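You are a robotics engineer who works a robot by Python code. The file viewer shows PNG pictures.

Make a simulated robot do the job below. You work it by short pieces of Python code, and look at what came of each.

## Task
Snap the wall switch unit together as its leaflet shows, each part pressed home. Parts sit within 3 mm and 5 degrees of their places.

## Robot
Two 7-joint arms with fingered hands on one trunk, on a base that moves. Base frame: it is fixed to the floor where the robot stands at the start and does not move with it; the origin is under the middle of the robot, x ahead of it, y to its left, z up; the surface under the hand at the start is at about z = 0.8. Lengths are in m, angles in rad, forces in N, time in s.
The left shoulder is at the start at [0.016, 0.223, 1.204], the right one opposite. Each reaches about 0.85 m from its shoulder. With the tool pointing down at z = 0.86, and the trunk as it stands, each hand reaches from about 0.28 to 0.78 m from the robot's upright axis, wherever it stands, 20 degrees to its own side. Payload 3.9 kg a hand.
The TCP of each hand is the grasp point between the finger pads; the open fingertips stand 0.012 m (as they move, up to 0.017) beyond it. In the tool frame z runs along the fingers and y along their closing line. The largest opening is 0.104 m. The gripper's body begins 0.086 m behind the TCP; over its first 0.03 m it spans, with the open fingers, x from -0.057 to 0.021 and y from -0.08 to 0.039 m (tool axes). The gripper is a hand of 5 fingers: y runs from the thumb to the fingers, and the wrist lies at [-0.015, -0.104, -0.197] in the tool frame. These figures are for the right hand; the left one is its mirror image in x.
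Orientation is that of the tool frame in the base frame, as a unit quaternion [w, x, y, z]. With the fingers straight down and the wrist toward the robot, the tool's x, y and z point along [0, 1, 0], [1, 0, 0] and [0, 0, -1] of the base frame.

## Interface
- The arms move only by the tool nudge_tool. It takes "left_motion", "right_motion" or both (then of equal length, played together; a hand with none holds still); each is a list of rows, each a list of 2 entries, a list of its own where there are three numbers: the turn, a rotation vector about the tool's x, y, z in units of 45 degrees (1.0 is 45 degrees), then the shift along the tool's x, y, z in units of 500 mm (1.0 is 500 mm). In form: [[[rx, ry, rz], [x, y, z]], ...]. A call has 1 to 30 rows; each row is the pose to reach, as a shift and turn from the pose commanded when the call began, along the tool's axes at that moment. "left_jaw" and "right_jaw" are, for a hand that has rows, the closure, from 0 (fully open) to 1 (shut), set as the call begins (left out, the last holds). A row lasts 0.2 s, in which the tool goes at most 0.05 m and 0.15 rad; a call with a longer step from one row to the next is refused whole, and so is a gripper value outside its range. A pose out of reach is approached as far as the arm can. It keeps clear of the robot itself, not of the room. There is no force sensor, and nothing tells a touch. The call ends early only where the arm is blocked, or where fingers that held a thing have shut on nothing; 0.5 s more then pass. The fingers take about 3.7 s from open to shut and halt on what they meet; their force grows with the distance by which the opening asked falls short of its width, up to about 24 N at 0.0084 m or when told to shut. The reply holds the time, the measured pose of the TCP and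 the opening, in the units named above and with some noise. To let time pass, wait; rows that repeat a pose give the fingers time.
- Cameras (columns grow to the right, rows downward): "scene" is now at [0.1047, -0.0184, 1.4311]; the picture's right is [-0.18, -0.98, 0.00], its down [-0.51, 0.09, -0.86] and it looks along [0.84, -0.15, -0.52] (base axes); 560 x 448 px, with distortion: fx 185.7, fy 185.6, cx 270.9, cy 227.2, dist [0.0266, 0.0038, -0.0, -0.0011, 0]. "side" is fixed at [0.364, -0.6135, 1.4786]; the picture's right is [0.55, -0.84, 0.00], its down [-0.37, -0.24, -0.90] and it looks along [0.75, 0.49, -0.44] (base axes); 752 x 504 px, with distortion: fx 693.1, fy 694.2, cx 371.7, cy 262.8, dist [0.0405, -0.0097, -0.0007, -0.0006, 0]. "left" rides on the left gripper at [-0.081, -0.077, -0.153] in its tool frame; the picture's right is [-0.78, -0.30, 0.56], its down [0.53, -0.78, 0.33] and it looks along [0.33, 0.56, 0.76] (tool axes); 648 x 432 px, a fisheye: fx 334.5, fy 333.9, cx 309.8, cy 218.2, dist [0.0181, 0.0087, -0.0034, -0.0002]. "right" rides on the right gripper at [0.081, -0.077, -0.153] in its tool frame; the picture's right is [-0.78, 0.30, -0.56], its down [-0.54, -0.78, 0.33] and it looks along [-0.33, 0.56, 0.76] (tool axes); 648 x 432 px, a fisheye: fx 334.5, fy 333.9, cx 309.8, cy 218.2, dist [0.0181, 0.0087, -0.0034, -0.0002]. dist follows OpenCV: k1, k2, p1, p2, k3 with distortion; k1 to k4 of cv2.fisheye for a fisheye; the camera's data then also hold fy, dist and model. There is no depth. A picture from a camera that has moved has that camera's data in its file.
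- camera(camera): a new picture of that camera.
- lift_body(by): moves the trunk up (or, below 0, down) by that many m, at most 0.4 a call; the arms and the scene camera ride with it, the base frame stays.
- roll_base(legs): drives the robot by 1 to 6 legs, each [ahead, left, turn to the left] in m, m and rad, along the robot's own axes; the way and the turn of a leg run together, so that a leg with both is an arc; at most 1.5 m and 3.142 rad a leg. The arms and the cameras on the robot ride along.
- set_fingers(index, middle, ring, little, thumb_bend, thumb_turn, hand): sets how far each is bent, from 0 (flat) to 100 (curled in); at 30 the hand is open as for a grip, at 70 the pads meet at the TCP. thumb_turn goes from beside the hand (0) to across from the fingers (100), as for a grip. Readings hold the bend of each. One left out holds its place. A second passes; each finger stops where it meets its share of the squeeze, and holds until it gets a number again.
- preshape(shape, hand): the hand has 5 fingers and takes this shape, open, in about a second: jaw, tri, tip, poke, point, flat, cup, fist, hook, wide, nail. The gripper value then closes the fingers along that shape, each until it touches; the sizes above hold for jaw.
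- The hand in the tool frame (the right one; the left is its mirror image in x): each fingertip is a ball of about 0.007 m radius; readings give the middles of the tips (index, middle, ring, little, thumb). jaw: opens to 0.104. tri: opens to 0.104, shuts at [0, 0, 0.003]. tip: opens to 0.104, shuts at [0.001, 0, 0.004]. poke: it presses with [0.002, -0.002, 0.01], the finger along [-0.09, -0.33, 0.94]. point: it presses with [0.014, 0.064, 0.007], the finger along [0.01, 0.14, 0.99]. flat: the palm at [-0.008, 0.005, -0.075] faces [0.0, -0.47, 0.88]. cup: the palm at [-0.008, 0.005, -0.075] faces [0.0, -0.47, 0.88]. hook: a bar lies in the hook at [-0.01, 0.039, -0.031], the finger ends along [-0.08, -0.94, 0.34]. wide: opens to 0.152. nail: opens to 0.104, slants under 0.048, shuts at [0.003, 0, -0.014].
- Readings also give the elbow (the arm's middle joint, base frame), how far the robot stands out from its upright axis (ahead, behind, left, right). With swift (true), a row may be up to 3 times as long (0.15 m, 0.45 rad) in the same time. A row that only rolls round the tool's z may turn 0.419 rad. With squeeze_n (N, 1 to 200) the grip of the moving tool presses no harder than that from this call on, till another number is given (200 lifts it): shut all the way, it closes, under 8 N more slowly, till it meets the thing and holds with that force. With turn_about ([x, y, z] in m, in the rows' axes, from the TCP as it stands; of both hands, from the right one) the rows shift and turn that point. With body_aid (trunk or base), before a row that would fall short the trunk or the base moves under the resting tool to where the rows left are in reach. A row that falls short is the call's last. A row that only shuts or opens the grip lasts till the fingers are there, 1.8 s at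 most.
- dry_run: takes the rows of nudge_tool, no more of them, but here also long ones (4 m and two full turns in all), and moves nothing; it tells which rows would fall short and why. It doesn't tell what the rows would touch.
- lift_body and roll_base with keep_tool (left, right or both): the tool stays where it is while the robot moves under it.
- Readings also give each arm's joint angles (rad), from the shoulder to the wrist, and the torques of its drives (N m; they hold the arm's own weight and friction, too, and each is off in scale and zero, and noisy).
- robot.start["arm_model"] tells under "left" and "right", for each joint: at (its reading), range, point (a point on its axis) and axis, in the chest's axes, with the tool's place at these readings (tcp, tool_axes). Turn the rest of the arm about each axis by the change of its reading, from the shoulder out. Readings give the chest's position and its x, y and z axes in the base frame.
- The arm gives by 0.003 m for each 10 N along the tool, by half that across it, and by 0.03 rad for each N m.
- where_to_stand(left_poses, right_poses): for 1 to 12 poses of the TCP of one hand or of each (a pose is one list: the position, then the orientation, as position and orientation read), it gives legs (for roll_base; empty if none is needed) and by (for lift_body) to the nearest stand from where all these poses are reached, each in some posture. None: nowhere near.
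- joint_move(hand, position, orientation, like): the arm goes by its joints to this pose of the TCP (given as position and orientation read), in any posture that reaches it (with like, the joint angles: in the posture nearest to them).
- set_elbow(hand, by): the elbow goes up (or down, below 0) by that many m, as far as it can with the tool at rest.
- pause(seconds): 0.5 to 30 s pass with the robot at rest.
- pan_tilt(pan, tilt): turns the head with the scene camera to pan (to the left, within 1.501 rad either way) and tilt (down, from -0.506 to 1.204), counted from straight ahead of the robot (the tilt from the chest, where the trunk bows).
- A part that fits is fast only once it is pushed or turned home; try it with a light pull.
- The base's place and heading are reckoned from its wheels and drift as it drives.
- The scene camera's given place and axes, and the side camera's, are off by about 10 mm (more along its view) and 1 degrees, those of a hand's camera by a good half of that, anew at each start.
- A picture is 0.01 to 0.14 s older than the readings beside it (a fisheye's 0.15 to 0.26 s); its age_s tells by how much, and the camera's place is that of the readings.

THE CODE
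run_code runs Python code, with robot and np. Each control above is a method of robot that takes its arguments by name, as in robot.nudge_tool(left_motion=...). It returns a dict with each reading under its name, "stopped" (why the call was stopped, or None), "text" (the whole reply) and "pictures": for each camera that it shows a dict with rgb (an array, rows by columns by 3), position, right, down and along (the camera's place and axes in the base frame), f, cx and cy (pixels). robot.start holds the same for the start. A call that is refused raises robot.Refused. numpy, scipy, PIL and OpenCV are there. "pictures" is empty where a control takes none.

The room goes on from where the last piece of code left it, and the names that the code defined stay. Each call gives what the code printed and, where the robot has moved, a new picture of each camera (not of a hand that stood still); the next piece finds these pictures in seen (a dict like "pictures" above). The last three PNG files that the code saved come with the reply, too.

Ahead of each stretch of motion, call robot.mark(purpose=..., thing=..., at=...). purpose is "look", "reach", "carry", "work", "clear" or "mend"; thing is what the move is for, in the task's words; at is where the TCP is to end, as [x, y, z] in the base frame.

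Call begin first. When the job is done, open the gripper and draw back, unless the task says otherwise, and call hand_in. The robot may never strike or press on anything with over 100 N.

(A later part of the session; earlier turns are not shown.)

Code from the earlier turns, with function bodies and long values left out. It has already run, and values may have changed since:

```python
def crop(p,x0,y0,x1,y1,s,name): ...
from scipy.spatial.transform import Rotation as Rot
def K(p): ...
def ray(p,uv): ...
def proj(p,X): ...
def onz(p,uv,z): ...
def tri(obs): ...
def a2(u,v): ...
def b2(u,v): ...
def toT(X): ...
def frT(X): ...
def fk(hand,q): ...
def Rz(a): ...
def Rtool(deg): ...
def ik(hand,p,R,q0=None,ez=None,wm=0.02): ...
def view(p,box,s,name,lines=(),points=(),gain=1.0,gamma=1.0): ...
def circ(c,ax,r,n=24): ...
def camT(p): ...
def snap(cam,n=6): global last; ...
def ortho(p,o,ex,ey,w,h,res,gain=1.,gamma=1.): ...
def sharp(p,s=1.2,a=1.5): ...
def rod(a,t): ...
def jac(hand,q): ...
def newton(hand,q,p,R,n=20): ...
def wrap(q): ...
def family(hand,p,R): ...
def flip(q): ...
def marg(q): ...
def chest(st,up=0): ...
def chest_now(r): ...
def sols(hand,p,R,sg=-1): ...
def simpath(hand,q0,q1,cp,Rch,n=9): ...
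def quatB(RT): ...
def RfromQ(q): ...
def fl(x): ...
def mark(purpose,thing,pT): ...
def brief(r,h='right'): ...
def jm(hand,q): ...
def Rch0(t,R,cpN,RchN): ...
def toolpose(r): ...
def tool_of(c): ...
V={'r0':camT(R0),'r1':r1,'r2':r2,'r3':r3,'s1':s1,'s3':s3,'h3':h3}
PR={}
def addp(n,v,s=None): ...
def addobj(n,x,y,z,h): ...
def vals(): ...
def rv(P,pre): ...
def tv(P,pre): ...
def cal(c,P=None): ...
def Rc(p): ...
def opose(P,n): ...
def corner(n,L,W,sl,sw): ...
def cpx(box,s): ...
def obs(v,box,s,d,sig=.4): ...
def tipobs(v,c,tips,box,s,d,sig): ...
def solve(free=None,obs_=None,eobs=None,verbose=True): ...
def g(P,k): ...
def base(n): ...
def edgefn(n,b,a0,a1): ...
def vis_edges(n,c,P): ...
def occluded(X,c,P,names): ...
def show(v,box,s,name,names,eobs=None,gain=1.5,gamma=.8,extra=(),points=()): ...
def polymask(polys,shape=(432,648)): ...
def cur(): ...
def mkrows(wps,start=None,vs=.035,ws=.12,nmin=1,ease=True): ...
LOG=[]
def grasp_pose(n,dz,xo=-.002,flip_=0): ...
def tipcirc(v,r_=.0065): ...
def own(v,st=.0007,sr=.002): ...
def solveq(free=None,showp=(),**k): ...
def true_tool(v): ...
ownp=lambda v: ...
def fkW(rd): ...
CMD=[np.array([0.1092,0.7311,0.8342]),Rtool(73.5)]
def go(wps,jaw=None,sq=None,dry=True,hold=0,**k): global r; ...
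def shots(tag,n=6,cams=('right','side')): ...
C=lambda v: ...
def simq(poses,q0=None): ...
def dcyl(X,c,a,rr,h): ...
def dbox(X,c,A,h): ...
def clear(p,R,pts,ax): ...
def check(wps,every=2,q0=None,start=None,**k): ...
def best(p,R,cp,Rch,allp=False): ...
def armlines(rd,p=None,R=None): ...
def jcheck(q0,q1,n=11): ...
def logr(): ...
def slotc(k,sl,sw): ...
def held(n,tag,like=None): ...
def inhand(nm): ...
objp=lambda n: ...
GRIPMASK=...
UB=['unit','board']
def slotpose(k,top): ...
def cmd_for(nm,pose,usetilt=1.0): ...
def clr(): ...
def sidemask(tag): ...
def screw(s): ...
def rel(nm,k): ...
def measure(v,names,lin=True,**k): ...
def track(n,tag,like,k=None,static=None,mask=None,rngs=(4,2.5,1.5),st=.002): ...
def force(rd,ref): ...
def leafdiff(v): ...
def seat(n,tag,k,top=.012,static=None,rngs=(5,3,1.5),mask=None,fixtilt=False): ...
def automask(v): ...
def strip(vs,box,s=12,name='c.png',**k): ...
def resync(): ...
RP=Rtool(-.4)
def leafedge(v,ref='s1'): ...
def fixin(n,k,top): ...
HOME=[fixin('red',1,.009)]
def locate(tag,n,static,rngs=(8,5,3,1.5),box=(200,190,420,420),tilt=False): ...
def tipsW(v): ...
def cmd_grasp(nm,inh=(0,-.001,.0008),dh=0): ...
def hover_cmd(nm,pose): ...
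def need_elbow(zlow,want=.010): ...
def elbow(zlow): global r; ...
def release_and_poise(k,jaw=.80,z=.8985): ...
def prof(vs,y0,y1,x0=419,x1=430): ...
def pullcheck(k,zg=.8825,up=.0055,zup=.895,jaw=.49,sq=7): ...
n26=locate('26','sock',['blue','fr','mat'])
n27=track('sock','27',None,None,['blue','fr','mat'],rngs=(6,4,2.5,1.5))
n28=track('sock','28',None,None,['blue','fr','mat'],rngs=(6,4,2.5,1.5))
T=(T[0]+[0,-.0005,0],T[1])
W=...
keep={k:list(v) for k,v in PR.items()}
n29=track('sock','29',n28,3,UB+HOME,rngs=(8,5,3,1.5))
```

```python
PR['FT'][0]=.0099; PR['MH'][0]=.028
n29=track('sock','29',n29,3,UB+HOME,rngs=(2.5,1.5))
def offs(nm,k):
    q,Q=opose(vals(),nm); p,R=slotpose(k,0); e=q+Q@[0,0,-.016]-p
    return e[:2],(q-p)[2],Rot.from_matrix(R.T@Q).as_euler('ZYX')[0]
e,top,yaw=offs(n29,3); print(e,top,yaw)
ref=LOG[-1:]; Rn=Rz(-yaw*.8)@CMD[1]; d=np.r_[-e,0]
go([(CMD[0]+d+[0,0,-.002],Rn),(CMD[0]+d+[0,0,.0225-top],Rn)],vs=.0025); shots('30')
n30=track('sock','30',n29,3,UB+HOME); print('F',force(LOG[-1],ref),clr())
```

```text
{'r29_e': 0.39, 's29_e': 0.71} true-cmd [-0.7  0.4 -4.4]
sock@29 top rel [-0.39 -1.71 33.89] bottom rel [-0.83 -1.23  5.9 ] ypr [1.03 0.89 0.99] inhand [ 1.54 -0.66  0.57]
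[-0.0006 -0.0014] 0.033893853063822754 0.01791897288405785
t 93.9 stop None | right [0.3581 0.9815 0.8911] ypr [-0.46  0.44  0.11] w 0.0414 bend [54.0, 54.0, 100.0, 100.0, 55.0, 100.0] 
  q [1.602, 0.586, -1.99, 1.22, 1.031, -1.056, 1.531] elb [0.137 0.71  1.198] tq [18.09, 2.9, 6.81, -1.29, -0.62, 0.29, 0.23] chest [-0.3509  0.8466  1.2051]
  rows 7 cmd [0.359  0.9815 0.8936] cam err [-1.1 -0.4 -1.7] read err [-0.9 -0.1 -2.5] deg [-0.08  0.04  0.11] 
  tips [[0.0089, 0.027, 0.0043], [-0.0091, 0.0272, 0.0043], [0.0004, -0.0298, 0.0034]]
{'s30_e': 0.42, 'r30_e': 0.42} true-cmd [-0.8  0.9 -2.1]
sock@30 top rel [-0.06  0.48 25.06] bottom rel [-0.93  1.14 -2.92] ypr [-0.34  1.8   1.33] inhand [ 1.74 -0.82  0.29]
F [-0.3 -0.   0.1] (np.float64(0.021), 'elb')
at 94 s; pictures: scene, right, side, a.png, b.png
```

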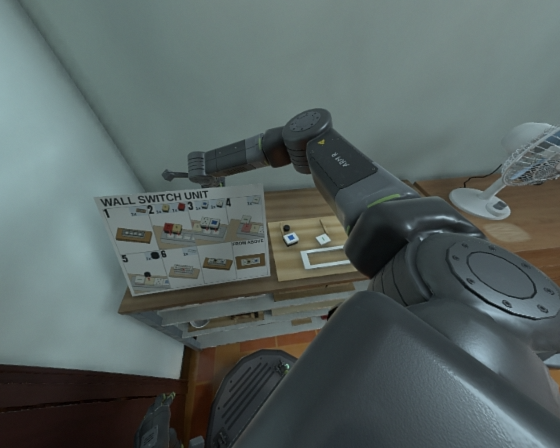

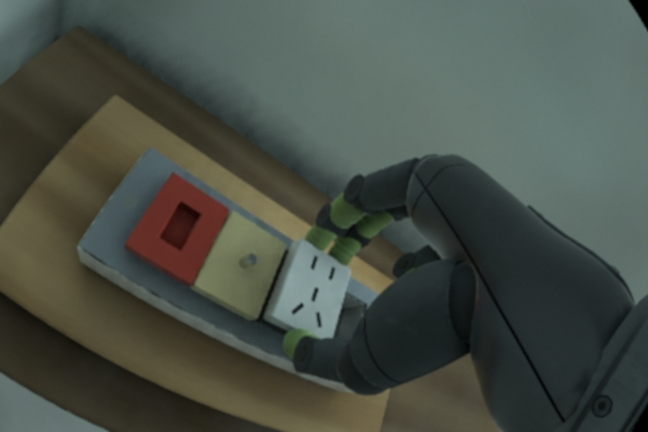

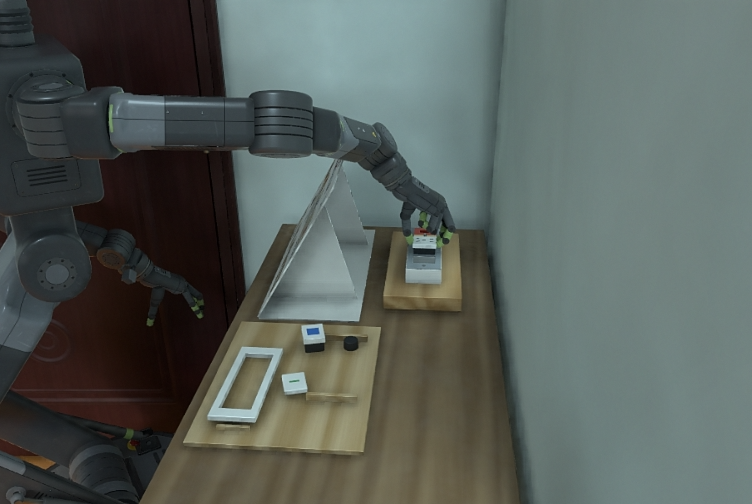

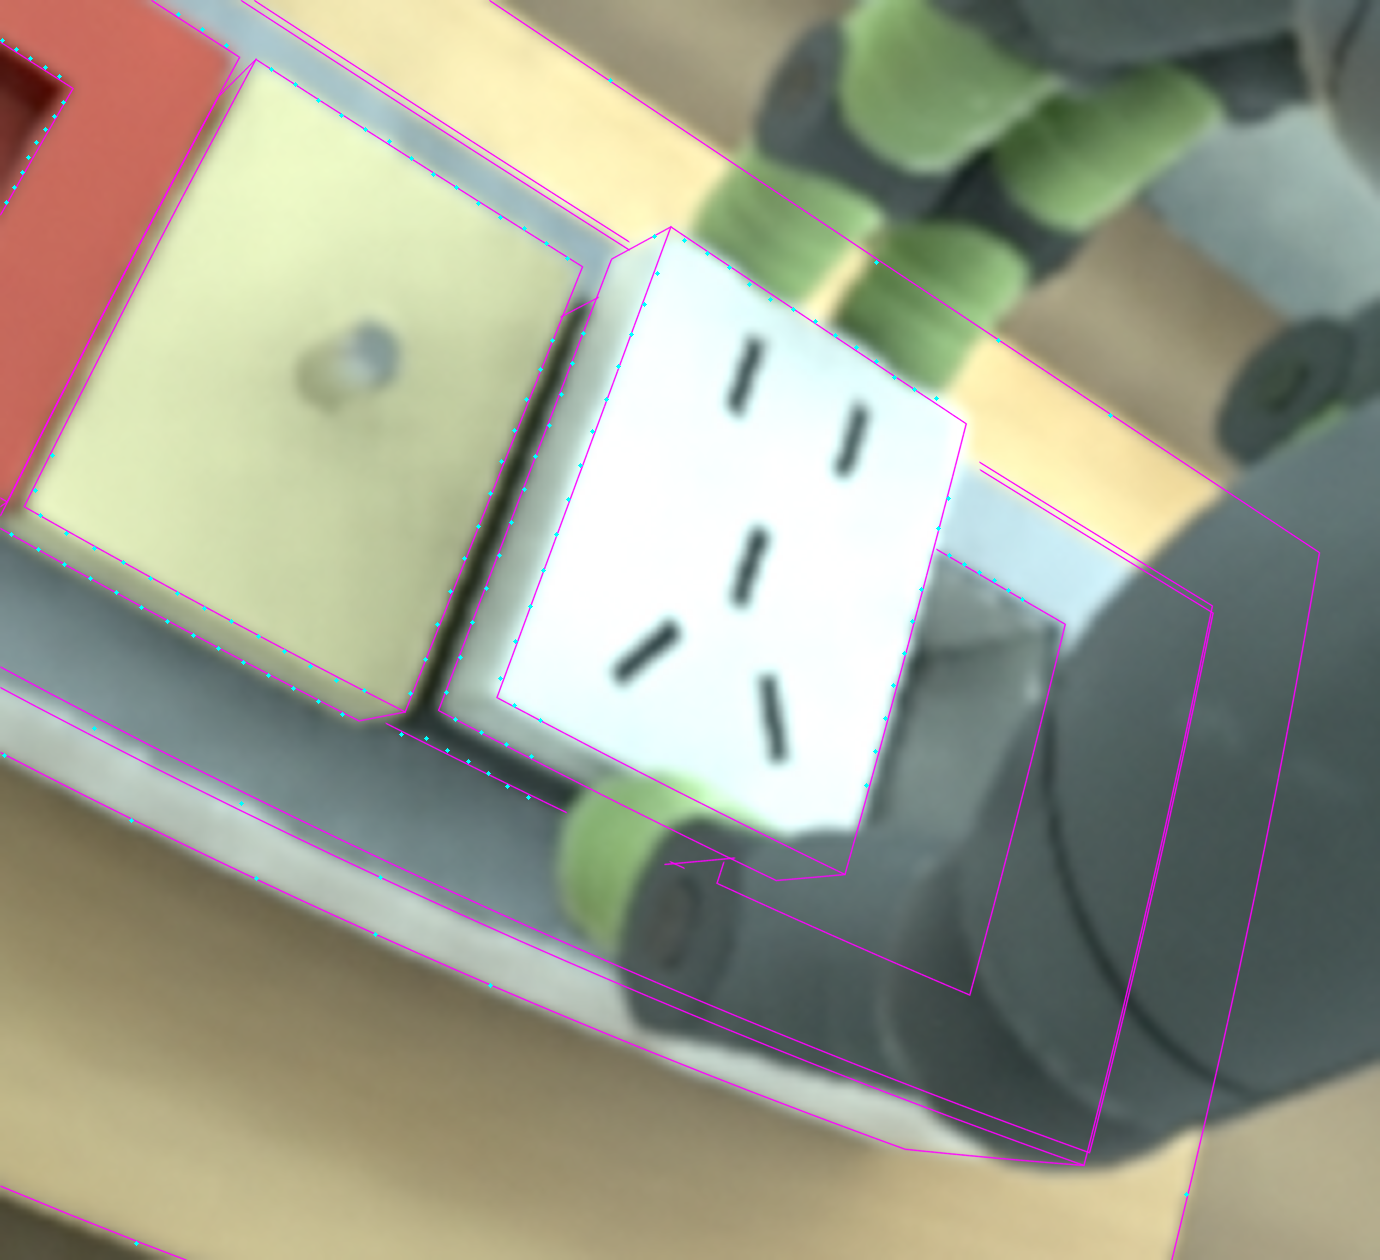

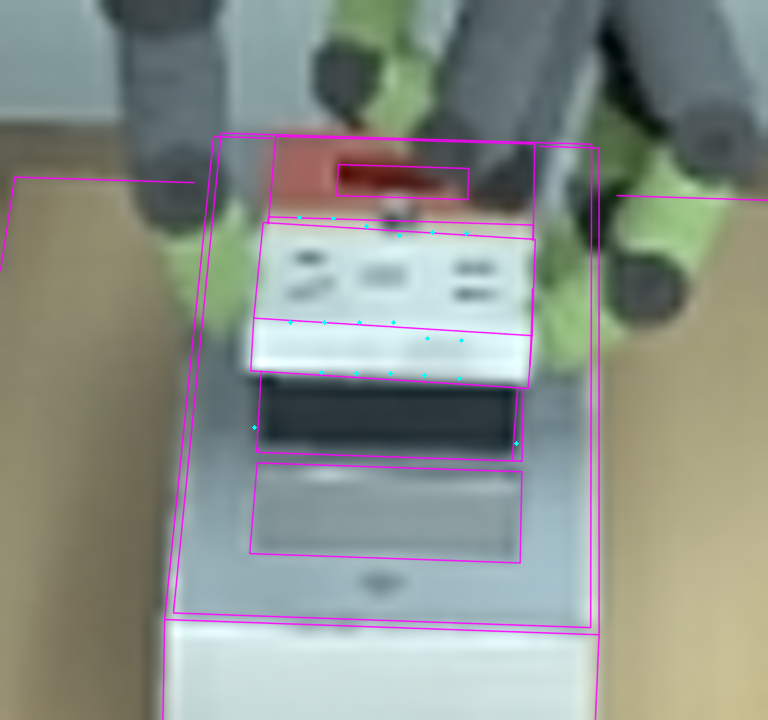

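```python
mark('work','socket module',CMD[0]-[0,0,.011])
go([(CMD[0]+[.0004,-.0002,-.003],RP),(CMD[0]+[.0004,-.0002,-.0105],RP)],vs=.003)
F=force(LOG[-1],ref); print('F',F,clr())
if F[2]<4:
    release_and_poise(3,z=.8995); shots('31'); ref=LOG[-2:]
    n31=seat('sock','31',3,.0115,UB+HOME,rngs=(7,5,3,1.5))
    if offs(n31,3)[1]<.015:
        go([(np.r_[CMD[0][:2],.880],RP)],vs=.004); shots('32')
        print('F',force(LOG[-1],ref))
        n32=seat('sock','32',3,.0103,UB+HOME,rngs=(7,5,3,1.5))
        strip(['s31','s32'],(404,228,446,262),16); prof(['s31','s32'],249,259)
```

```text
t 95.2 stop None | right [0.3601 0.9801 0.8799] ypr [-0.57  0.36 -0.03] w 0.0414 bend [54.0, 54.0, 100.0, 100.0, 55.0, 100.0] 
  q [1.578, 0.579, -1.99, 1.203, 1.018, -1.038, 1.538] elb [0.136 0.711 1.193] tq [17.46, 2.42, 6.89, -1.61, -0.61, 0.38, 0.15] chest [-0.3509  0.8466  1.2051]
  rows 5 cmd [0.3594 0.9813 0.8831] cam err [-0.3  0.9 -2.4] read err [ 0.7 -1.3 -3.2] deg [-0.   0.4 -0.2] 
  tips [[0.0089, 0.027, 0.0043], [-0.0091, 0.0272, 0.0043], [0.0004, -0.0298, 0.0034]]
F [-0.9 -0.6  1.1] (np.float64(0.012), 'elb')
t 96.8 stop None | right [0.36   0.9802 0.8801] ypr [-0.46  0.53  0.25] w 0.053 bend [50.0, 49.0, 96.0, 97.0, 49.0, 100.0] 
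  q [1.58, 0.579, -1.99, 1.203, 1.018, -1.038, 1.538] elb [0.136 0.711 1.193] tq [17.29, 2.82, 6.69, -1.54, -0.51, 0.29, 0.18] chest [-0.351   0.8466  1.2051]
  rows 1 cmd [0.3594 0.9813 0.8831] cam err [-0.4  0.9 -2.2] read err [ 0.6 -1.1 -3. ] deg [ 0.    0.39 -0.17] 
  tips [[0.009, 0.0342, 0.0036], [-0.0086, 0.0341, 0.0039], [-0.0002, -0.0353, 0.0028]]
t 97.7 stop None | right [0.3578 0.9812 0.8971] ypr [-0.59  0.22  0.06] w 0.053 bend [50.0, 49.0, 95.0, 96.0, 49.0, 100.0] 
  q [1.606, 0.592, -1.976, 1.227, 1.03, -1.072, 1.524] elb [0.135 0.709 1.202] tq [16.76, 2.21, 7.0, -1.75, -0.47, 0.38, 0.13] chest [-0.3511  0.8465  1.2051]
  rows 2 cmd [0.3582 0.9825 0.8995] cam err [-0.4 -0.6 -1.3] read err [-0.4 -1.4 -2.4] deg [ 0.03  0.36 -0.24] 
  tips [[0.009, 0.0342, 0.0036], [-0.0086, 0.0341, 0.0039], [-0.0002, -0.0353, 0.0028]]
t 99.1 stop None | right [0.3576 0.9815 0.8967] ypr [-0.46  0.31  0.2 ] w 0.0197 bend [66.0, 66.0, 97.0, 98.0, 63.0, 100.0] 
  q [1.606, 0.59, -1.976, 1.227, 1.03, -1.07, 1.524] elb [0.133 0.708 1.2  ] tq [17.4, 2.64, 6.85, -1.41, -0.54, 0.32, 0.18] chest [-0.351   0.8466  1.2051]
  rows 1 cmd [0.3582 0.9825 0.8995] cam err [-0.5 -0.3 -1.6] read err [-0.6 -1.1 -2.8] deg [ 0.03  0.38 -0.21] 
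  tips [[0.0092, 0.0137, 0.003], [-0.0085, 0.0138, 0.0024], [0.0012, -0.0118, 0.0013]]
{'s31_e': 0.56, 'r31_e': 0.38} true-cmd [-1.3  0.7 -2.9]
sock@31 top rel [-0.    0.02 12.77] bottom rel [ -0.23  -0.27 -15.23] ypr [ 0.02  0.45 -0.58] inhand [ 0.39  0.63 17.65]
t 101.0 stop None | right [0.3574 0.9823 0.8886] ypr [-0.57 -0.08  0.33] w 0.0238 bend [63.0, 65.0, 97.0, 98.0, 61.0, 100.0] 
  q [1.578, 0.579, -1.969, 1.201, 1.012, -1.052, 1.531] elb [0.136 0.712 1.192] tq [8.12, 2.33, 2.63, 0.13, 0.66, 0.4, 0.09] chest [-0.3545  0.8446  1.2049]
  rows 7 cmd [0.3582 0.9825 0.88  ] cam err [-1.  1.  8.] read err [-0.8 -0.2  8.6] deg [ 0.33  0.12 -0.42] 
  tips [[0.0089, 0.0169, 0.002], [-0.0094, 0.0153, 0.0029], [-0.0015, -0.0201, 0.0029]]
F [-1.  -1.3 15.7]
{'s32_e': 0.57, 'r32_e': 0.41} true-cmd [-0.8  1.8  7.8]
sock@32 top rel [-0.07  0.54 10.61] bottom rel [  0.1    0.32 -17.39] ypr [ 0.34 -0.35 -0.45] inhand [-0.23 -0.13 11.02]
s31 [172. 169. 157. 159. 141.  88.  85. 107. 109. 107.]
s32 [153. 159. 152. 150. 151. 127.  87. 109. 113. 109.]
at 101 s; pictures: scene, right, side, a.png, b.png, c.png
```

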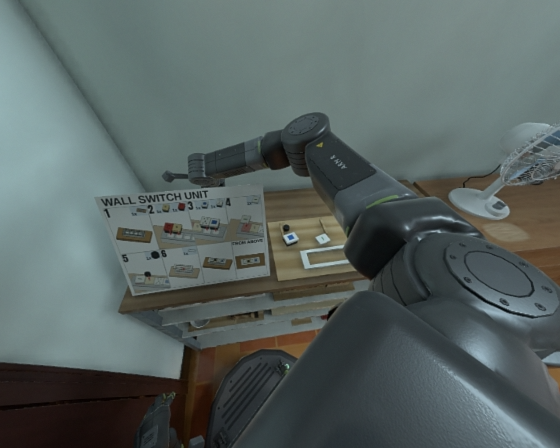

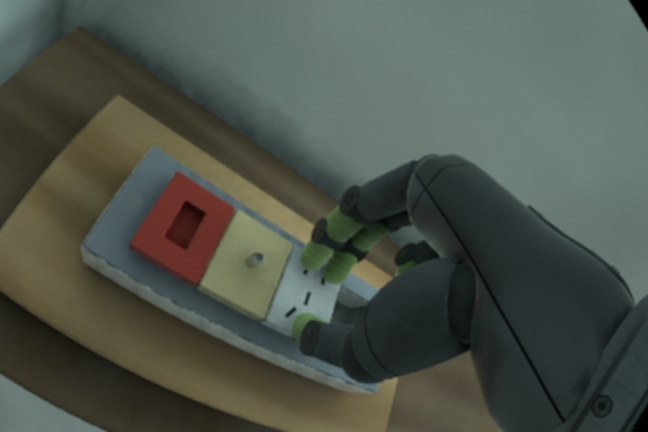

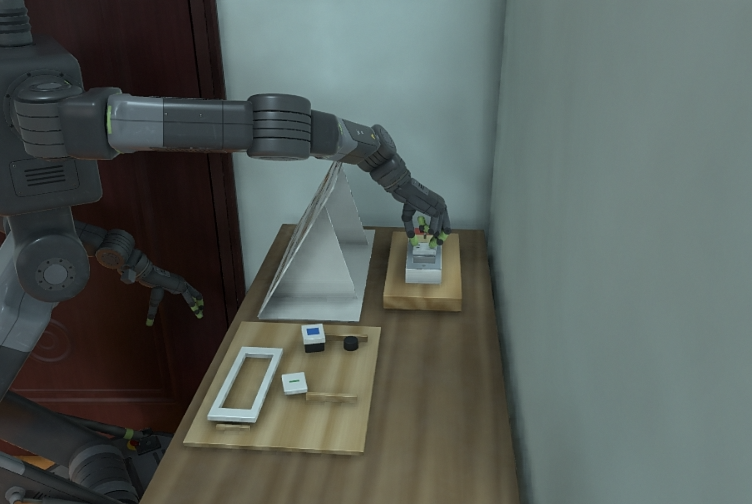

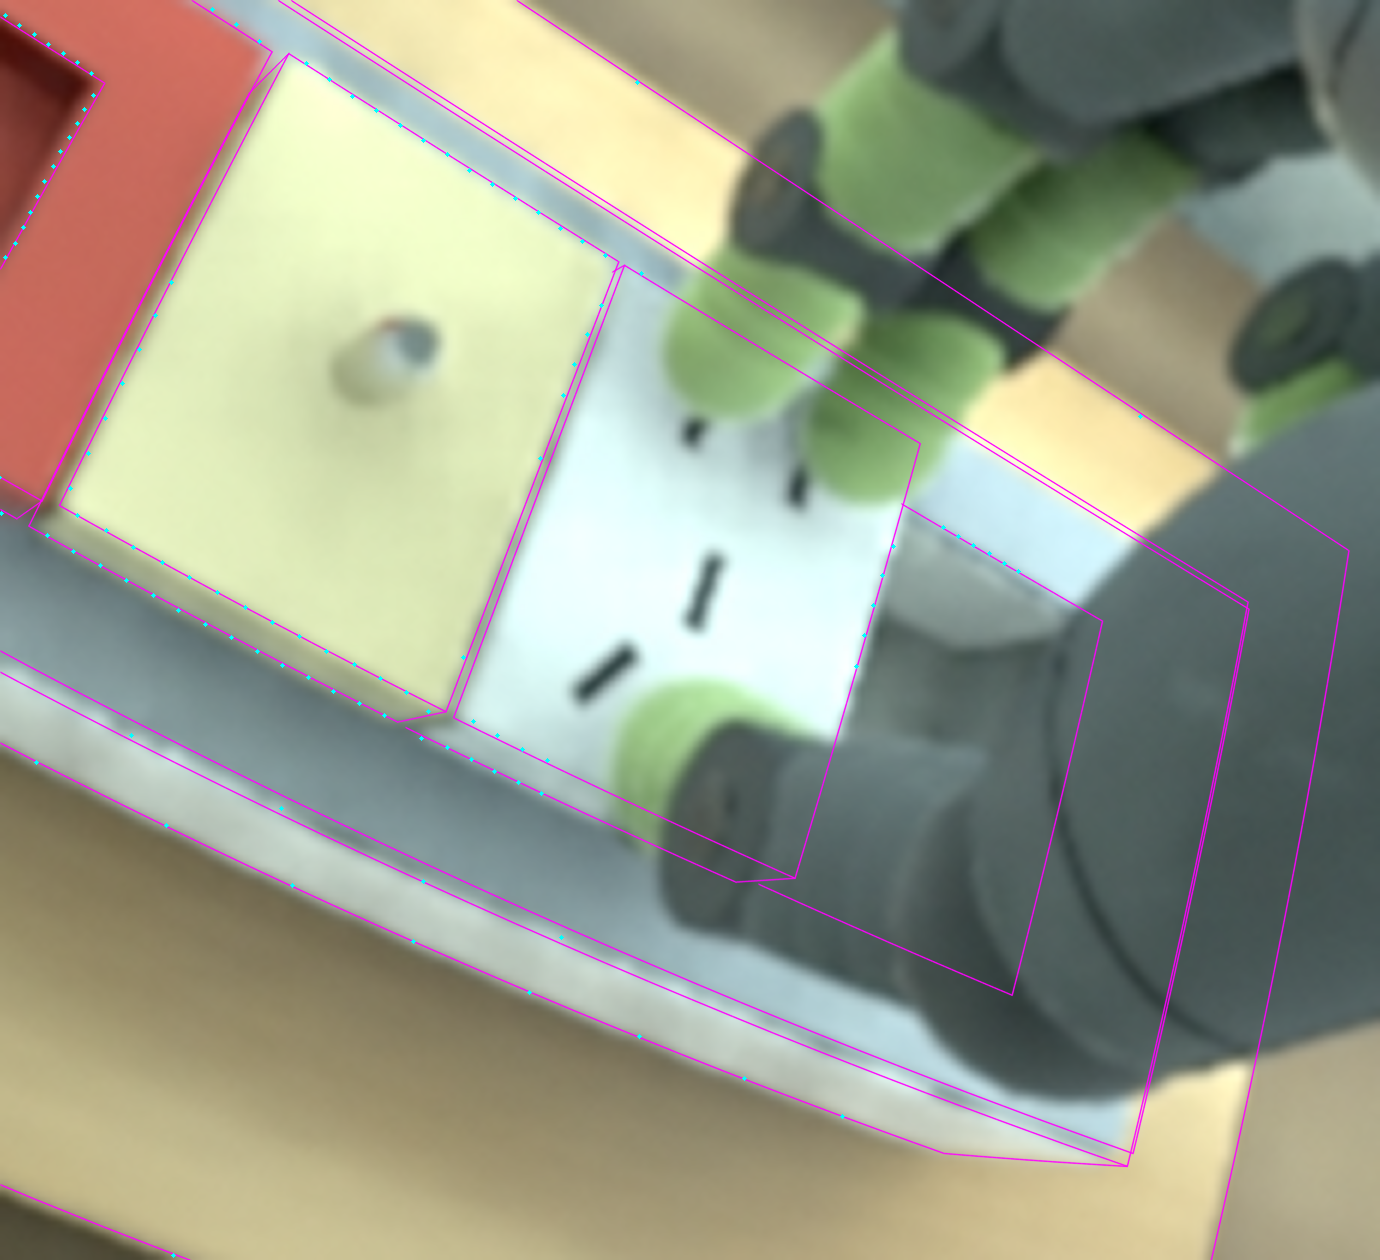

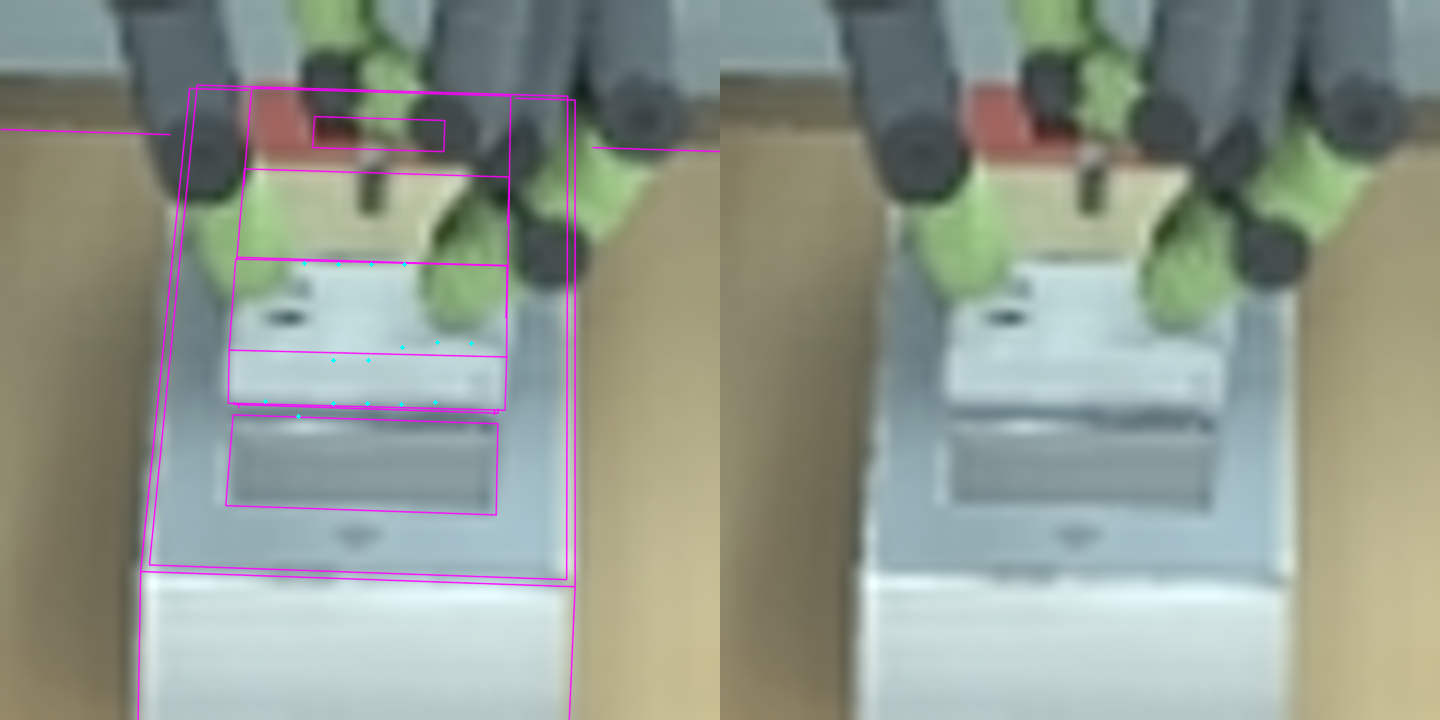

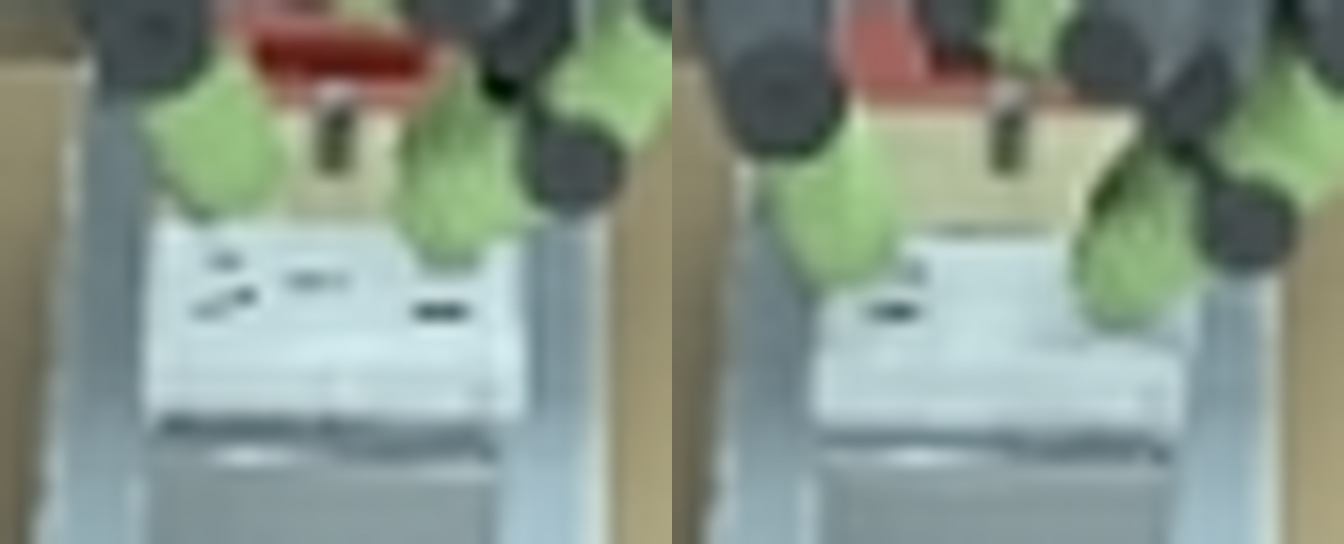

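```python
pullcheck(3,zg=.8818,up=.0035); shots('33')
n33=seat('sock','33',3,.0103,UB+HOME,rngs=(7,5,3,1.5),mask=GRIPMASK); prof(['s31','s32','s33'],249,259)
W=[([.365,.978,.915],RP),([.383,.91,.94],RP),([.375,.76,.94],Rtool(6)),([.26,.68,.92],Rtool(70)),([.18,.70,.89],Rtool(100)),grasp_pose('blue',.026,xo=0)]
check(W+[grasp_pose('blue',0,xo=0)],vs=.045,ws=.14,every=2);
```

```text
t 102.0 stop None | right [0.3594 0.9814 0.8905] ypr [-0.57  0.33  0.08] w 0.0195 bend [62.0, 63.0, 98.0, 99.0, 63.0, 100.0] 
  q [1.6, 0.585, -1.99, 1.218, 1.031, -1.054, 1.531] elb [0.134 0.709 1.198] tq [17.15, 2.72, 6.69, -1.65, -0.52, 0.33, 0.18] chest [-0.3503  0.8473  1.2052]
  rows 2 cmd [0.3589 0.9825 0.895 ] cam err [-0.3 -1.6 -3.9] read err [ 0.5 -1.1 -4.5] deg [ 0.06  0.4  -0.06] 
  tips [[0.008, 0.0175, 0.0043], [-0.009, 0.0171, 0.0023], [-0.0005, -0.0174, 0.0025]]
t 102.9 stop None | right [0.3593 0.9812 0.8905] ypr [-0.57  0.33  0.08] w 0.0513 bend [50.0, 50.0, 95.0, 96.0, 50.0, 100.0] 
  q [1.6, 0.585, -1.99, 1.218, 1.031, -1.054, 1.531] elb [0.134 0.709 1.198] tq [17.27, 2.6, 6.77, -1.49, -0.53, 0.31, 0.18] chest [-0.3506  0.8473  1.2052]
  rows 1 cmd [0.3589 0.9825 0.895 ] cam err [-0.5 -1.9 -4. ] read err [ 0.4 -1.4 -4.5] deg [ 0.04  0.4  -0.09] 
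  tips [[0.0082, 0.0333, 0.0041], [-0.0092, 0.0346, 0.0037], [0.0006, -0.0341, 0.0036]]
t 103.8 stop None | right [0.3591 0.9827 0.8785] ypr [-0.57  0.33  0.08] w 0.0512 bend [50.0, 50.0, 95.0, 96.0, 50.0, 100.0] 
  q [1.574, 0.572, -1.99, 1.192, 1.019, -1.037, 1.536] elb [0.136 0.715 1.191] tq [17.26, 2.49, 6.73, -1.72, -0.55, 0.33, 0.16] chest [-0.3506  0.8473  1.2052]
  rows 3 cmd [0.3589 0.9825 0.8818] cam err [ 0.1 -0.3 -3.2] read err [ 0.2  0.2 -3.3] deg [ 0.02  0.42 -0.21] 
  tips [[0.0082, 0.0333, 0.0041], [-0.0092, 0.0346, 0.0037], [0.0006, -0.0341, 0.0036]]
t 105.2 stop None | right [0.359  0.9825 0.8789] ypr [-0.46 -0.14  0.08] w 0.0458 bend [54.0, 50.0, 99.0, 100.0, 52.0, 100.0] 
  q [1.574, 0.574, -1.991, 1.199, 1.007, -1.037, 1.546] elb [0.135 0.714 1.195] tq [17.23, 3.43, 5.95, -1.5, -0.52, 0.3, 0.21] chest [-0.3509  0.8472  1.2052]
  rows 1 cmd [0.3589 0.9825 0.8818] cam err [ 0.2  0.5 -3.1] read err [ 0.1 -0.1 -2.9] deg [ 0.02 -0.02 -0.13] 
  tips [[0.0091, 0.0277, 0.0041], [-0.0096, 0.0325, 0.0036], [0.0009, -0.0312, 0.0032]]
t 106.3 stop None | right [0.3583 0.9818 0.8788] ypr [-0.57  0.25 -0.05] w 0.0423 bend [54.0, 54.0, 100.0, 100.0, 54.0, 100.0] 
  q [1.578, 0.578, -1.988, 1.208, 1.012, -1.044, 1.543] elb [0.136 0.715 1.192] tq [20.57, 3.82, 7.64, -2.71, -1.15, 0.26, 0.18] chest [-0.3502  0.8475  1.2052]
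  rows 3 cmd [0.3589 0.9825 0.8853] cam err [-1.2  0.1 -5.2] read err [-0.6 -0.7 -6.5] deg [-0.03  0.28 -0.2 ] 
  tips [[0.0091, 0.0277, 0.0041], [-0.0091, 0.0286, 0.0035], [-0.0005, -0.0285, 0.0032]]
F [-1.5  0.8 -4.6] [-0.7  0.3  1.1] [-0.2 -0.1  0. ]
{'s33_e': 0.37, 'r33_e': 0.4} true-cmd [-2.   1.1 -5.9]
sock@33 top rel [-0.29  0.62 10.61] bottom rel [ -0.73   0.34 -17.38] ypr [-0.39  0.9  -0.59] inhand [0.69 0.22 2.59]
s31 [172. 169. 157. 159. 141.  88.  85. 107. 109. 107.]
s32 [153. 159. 152. 150. 151. 127.  87. 109. 113. 109.]
s33 [174. 159. 149. 150. 151. 126.  90. 110. 118. 108.]
0 [0.363 0.98  0.908] 0 [ 1.62  0.6  -1.98  1.22  1.04 -1.07  1.5 ] m 0.59 elb [0.14 0.71 1.21] (np.float64(0.032), 'elb') True
2 [0.383 0.909 0.94 ] 0 [ 1.7   0.79 -1.98  1.34  1.06 -1.06  1.4 ] m 0.58 elb [0.13 0.64 1.22] (np.float64(0.061), 'fore') True
4 [0.38  0.823 0.94 ] 2 [ 1.75  1.04 -2.02  1.5   1.02 -1.    1.3 ] m 0.55 elb [0.11 0.57 1.23] (np.float64(0.065), 'wrist') True
6 [0.369 0.743 0.94 ] 10 [ 1.79  1.29 -2.04  1.61  1.06 -0.86  1.  ] m 0.52 elb [0.07 0.49 1.22] (np.float64(0.054), 'cam') True
8 [0.345 0.712 0.936] 25 [ 1.82  1.44 -2.05  1.66  1.25 -0.73  0.55] m 0.51 elb [0.04 0.45 1.21] (np.float64(0.043), 'cam') True
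10 [0.318 0.694 0.932] 41 [ 1.83  1.54 -2.05  1.67  1.53 -0.68  0.04] m 0.51 elb [0.02 0.43 1.2 ] (np.float64(0.077), 'cam') True
12 [0.289 0.684 0.926] 56 [ 1.82  1.61 -2.05  1.67  1.81 -0.72 -0.45] m 0.51 elb [0.   0.42 1.2 ] (np.float64(0.119), 'hand') True
14 [0.257 0.68  0.919] 71 [ 1.83  1.64 -2.07  1.67  2.01 -0.81 -0.84] m 0.5 elb [-0.01  0.42  1.19] (np.float64(0.08), 'hand') True
16 [0.217 0.687 0.909] 86 [ 1.82  1.65 -2.09  1.72  2.1  -0.9  -1.1 ] m 0.47 elb [-0.01  0.41  1.19] (np.float64(0.05), 'hand') True
18 [0.176 0.703 0.884] 102 [ 1.78  1.61 -2.15  1.77  2.16 -0.92 -1.34] m 0.41 elb [-0.    0.42  1.19] (np.float64(0.032), 'hand') True
20 [0.169 0.71  0.838] 105 [ 1.7   1.52 -2.24  1.72  2.27 -0.79 -1.5 ] m 0.32 elb [0.02 0.44 1.2 ] (np.float64(0.029), 'hand') True
at 106 s; pictures: scene, right, side, a.png, b.png
```

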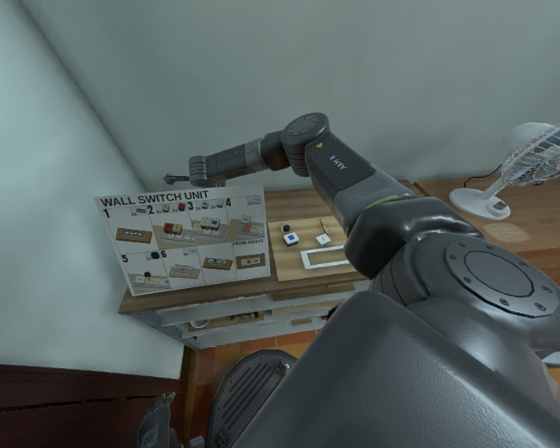

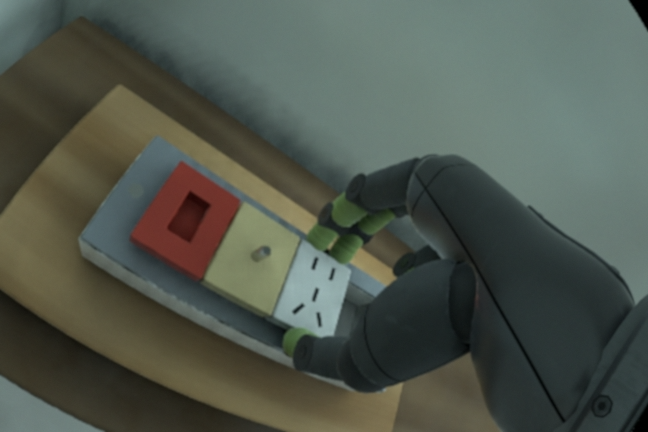

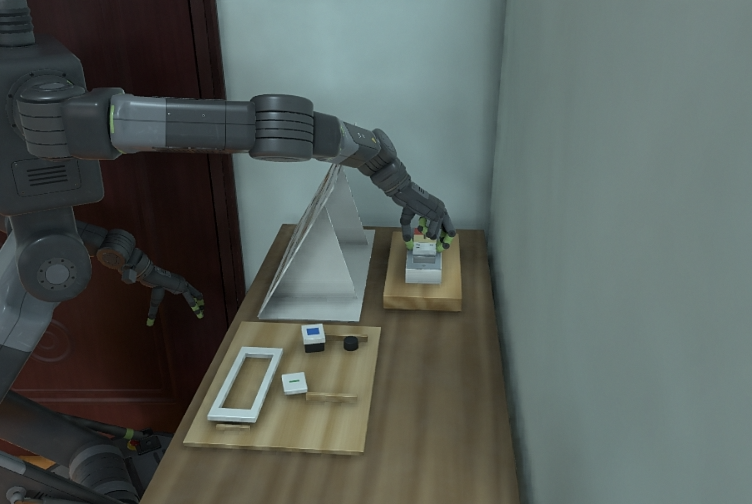

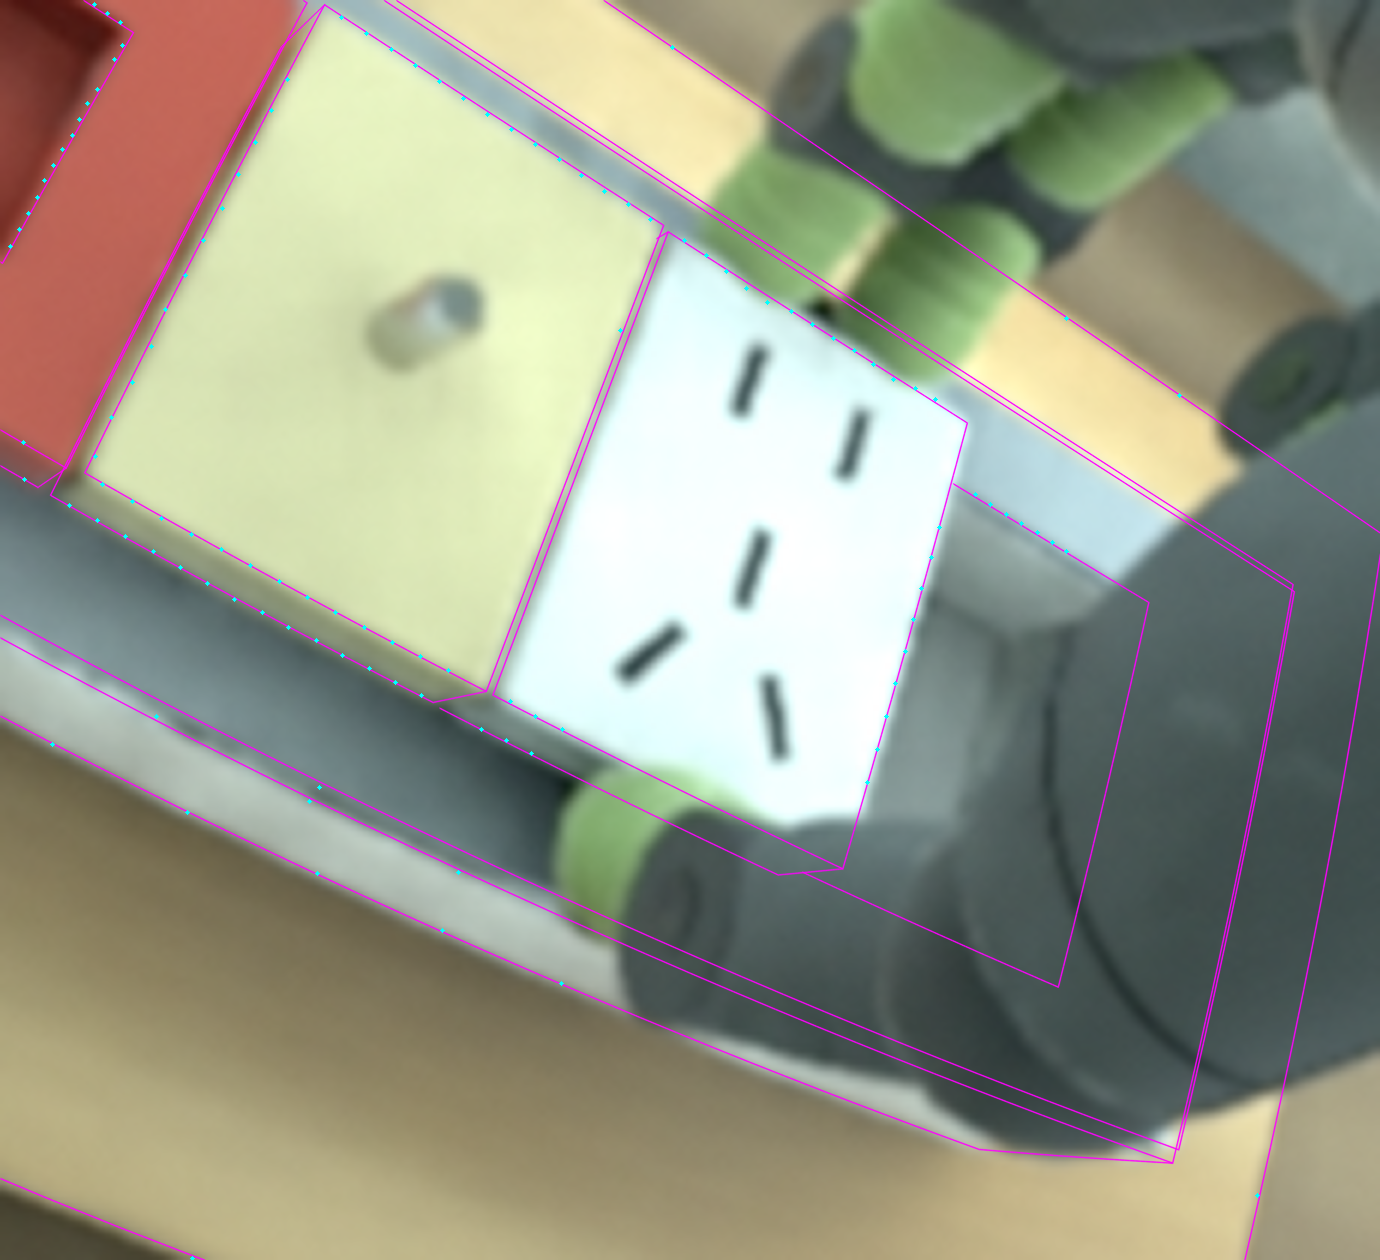

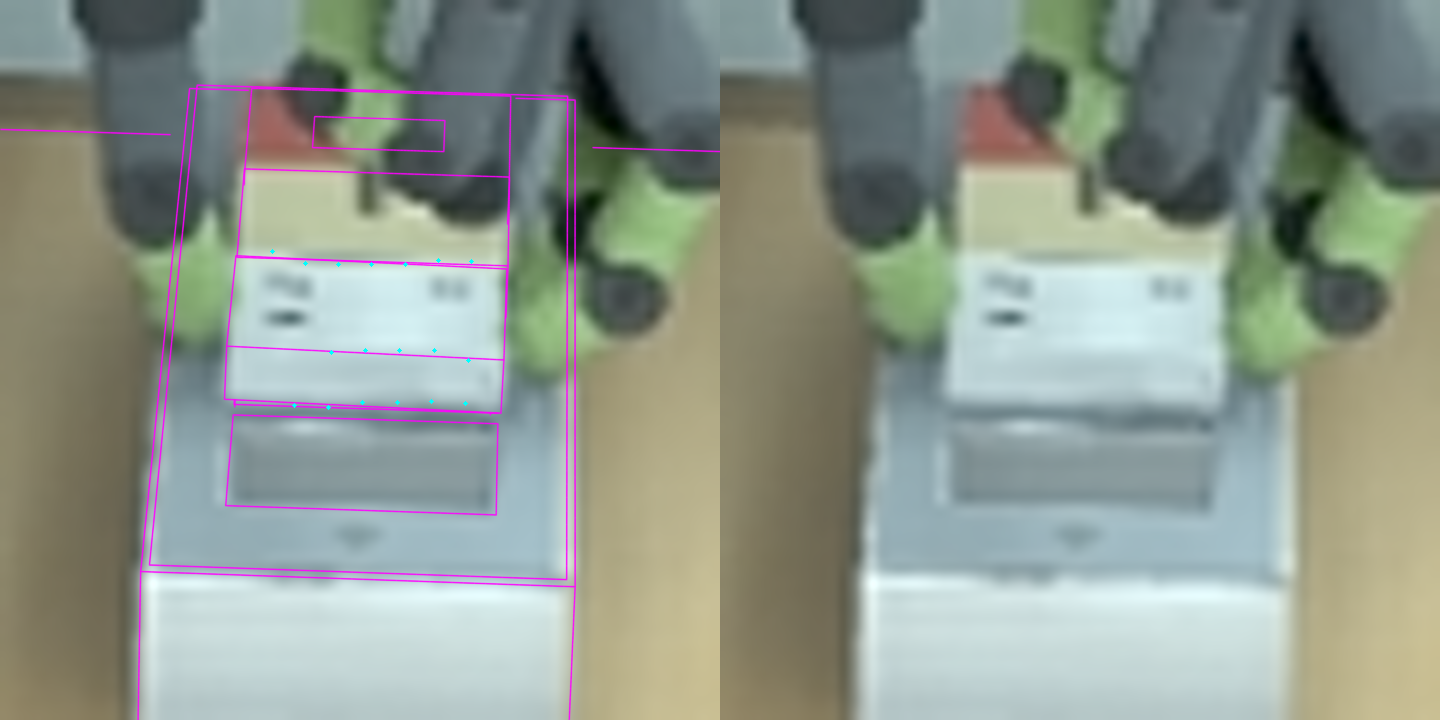

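```python
HOME.append(fixin('sock',3,.0104))
mark('clear','socket module',[.383,.91,.94])
go([tuple(CMD)],jaw=.44)
W[-1]=(W[-1][0]+[.0015,.002,.002],W[-1][1])
mark('reach','blue module',grasp_pose('blue',.001,xo=0)[0])
go(W,vs=.045,ws=.14,jaw=.40); shots('34')
n34=locate('34','blue',['fr','mat'])
```

```text
t 107.9 stop None | right [0.3595 0.9825 0.8814] ypr [-0.57  0.08  0.14] w 0.0571 bend [48.0, 48.0, 96.0, 97.0, 49.0, 100.0] 
  q [1.58, 0.578, -1.986, 1.204, 1.014, -1.044, 1.539] elb [0.135 0.716 1.194] tq [17.06, 2.32, 6.94, -1.64, -0.42, 0.32, 0.14] chest [-0.3505  0.8472  1.2052]
  rows 1 cmd [0.3589 0.9825 0.8853] cam err [-0.2  1.1 -3.2] read err [ 0.6 -0.  -3.9] deg [ 0.08  0.23 -0.14] 
  tips [[0.0084, 0.0362, 0.0038], [-0.0089, 0.0357, 0.0038], [-0.0002, -0.0371, 0.0029]]
t 112.3 stop None | right [0.1699 0.7129 0.862 ] ypr [104.61  -0.07  -0.09] w 0.0602 bend [46.0, 47.0, 95.0, 96.0, 48.0, 100.0] 
  q [1.614, 1.552, -2.065, 1.759, 2.197, -0.862, -1.407] elb [0.012 0.432 1.196] tq [5.1, 2.97, 7.39, 0.41, 0.75, 0.45, 0.18] chest [-0.3515  0.8459  1.2069]
  rows 20 cmd [0.17   0.7121 0.8656] cam err [ 0.2  0.6 -4.4] read err [-0.2  0.8 -3.6] deg [-0.06 -0.12  0.04] 
  tips [[0.0089, 0.038, 0.004], [-0.0091, 0.0382, 0.0038], [0.0001, -0.0389, 0.0026]]
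{'r34_e': 0.37} true-cmd [ 0.7 -1.2  1.6] blue@34 [0.1687 0.7107 0.8367] 105.09 was [0.1685 0.7101 0.8376] 104.57 inhand [ 2.1  0.4 30.5]
at 112 s; pictures: scene, right, side, a.png, b.png
```

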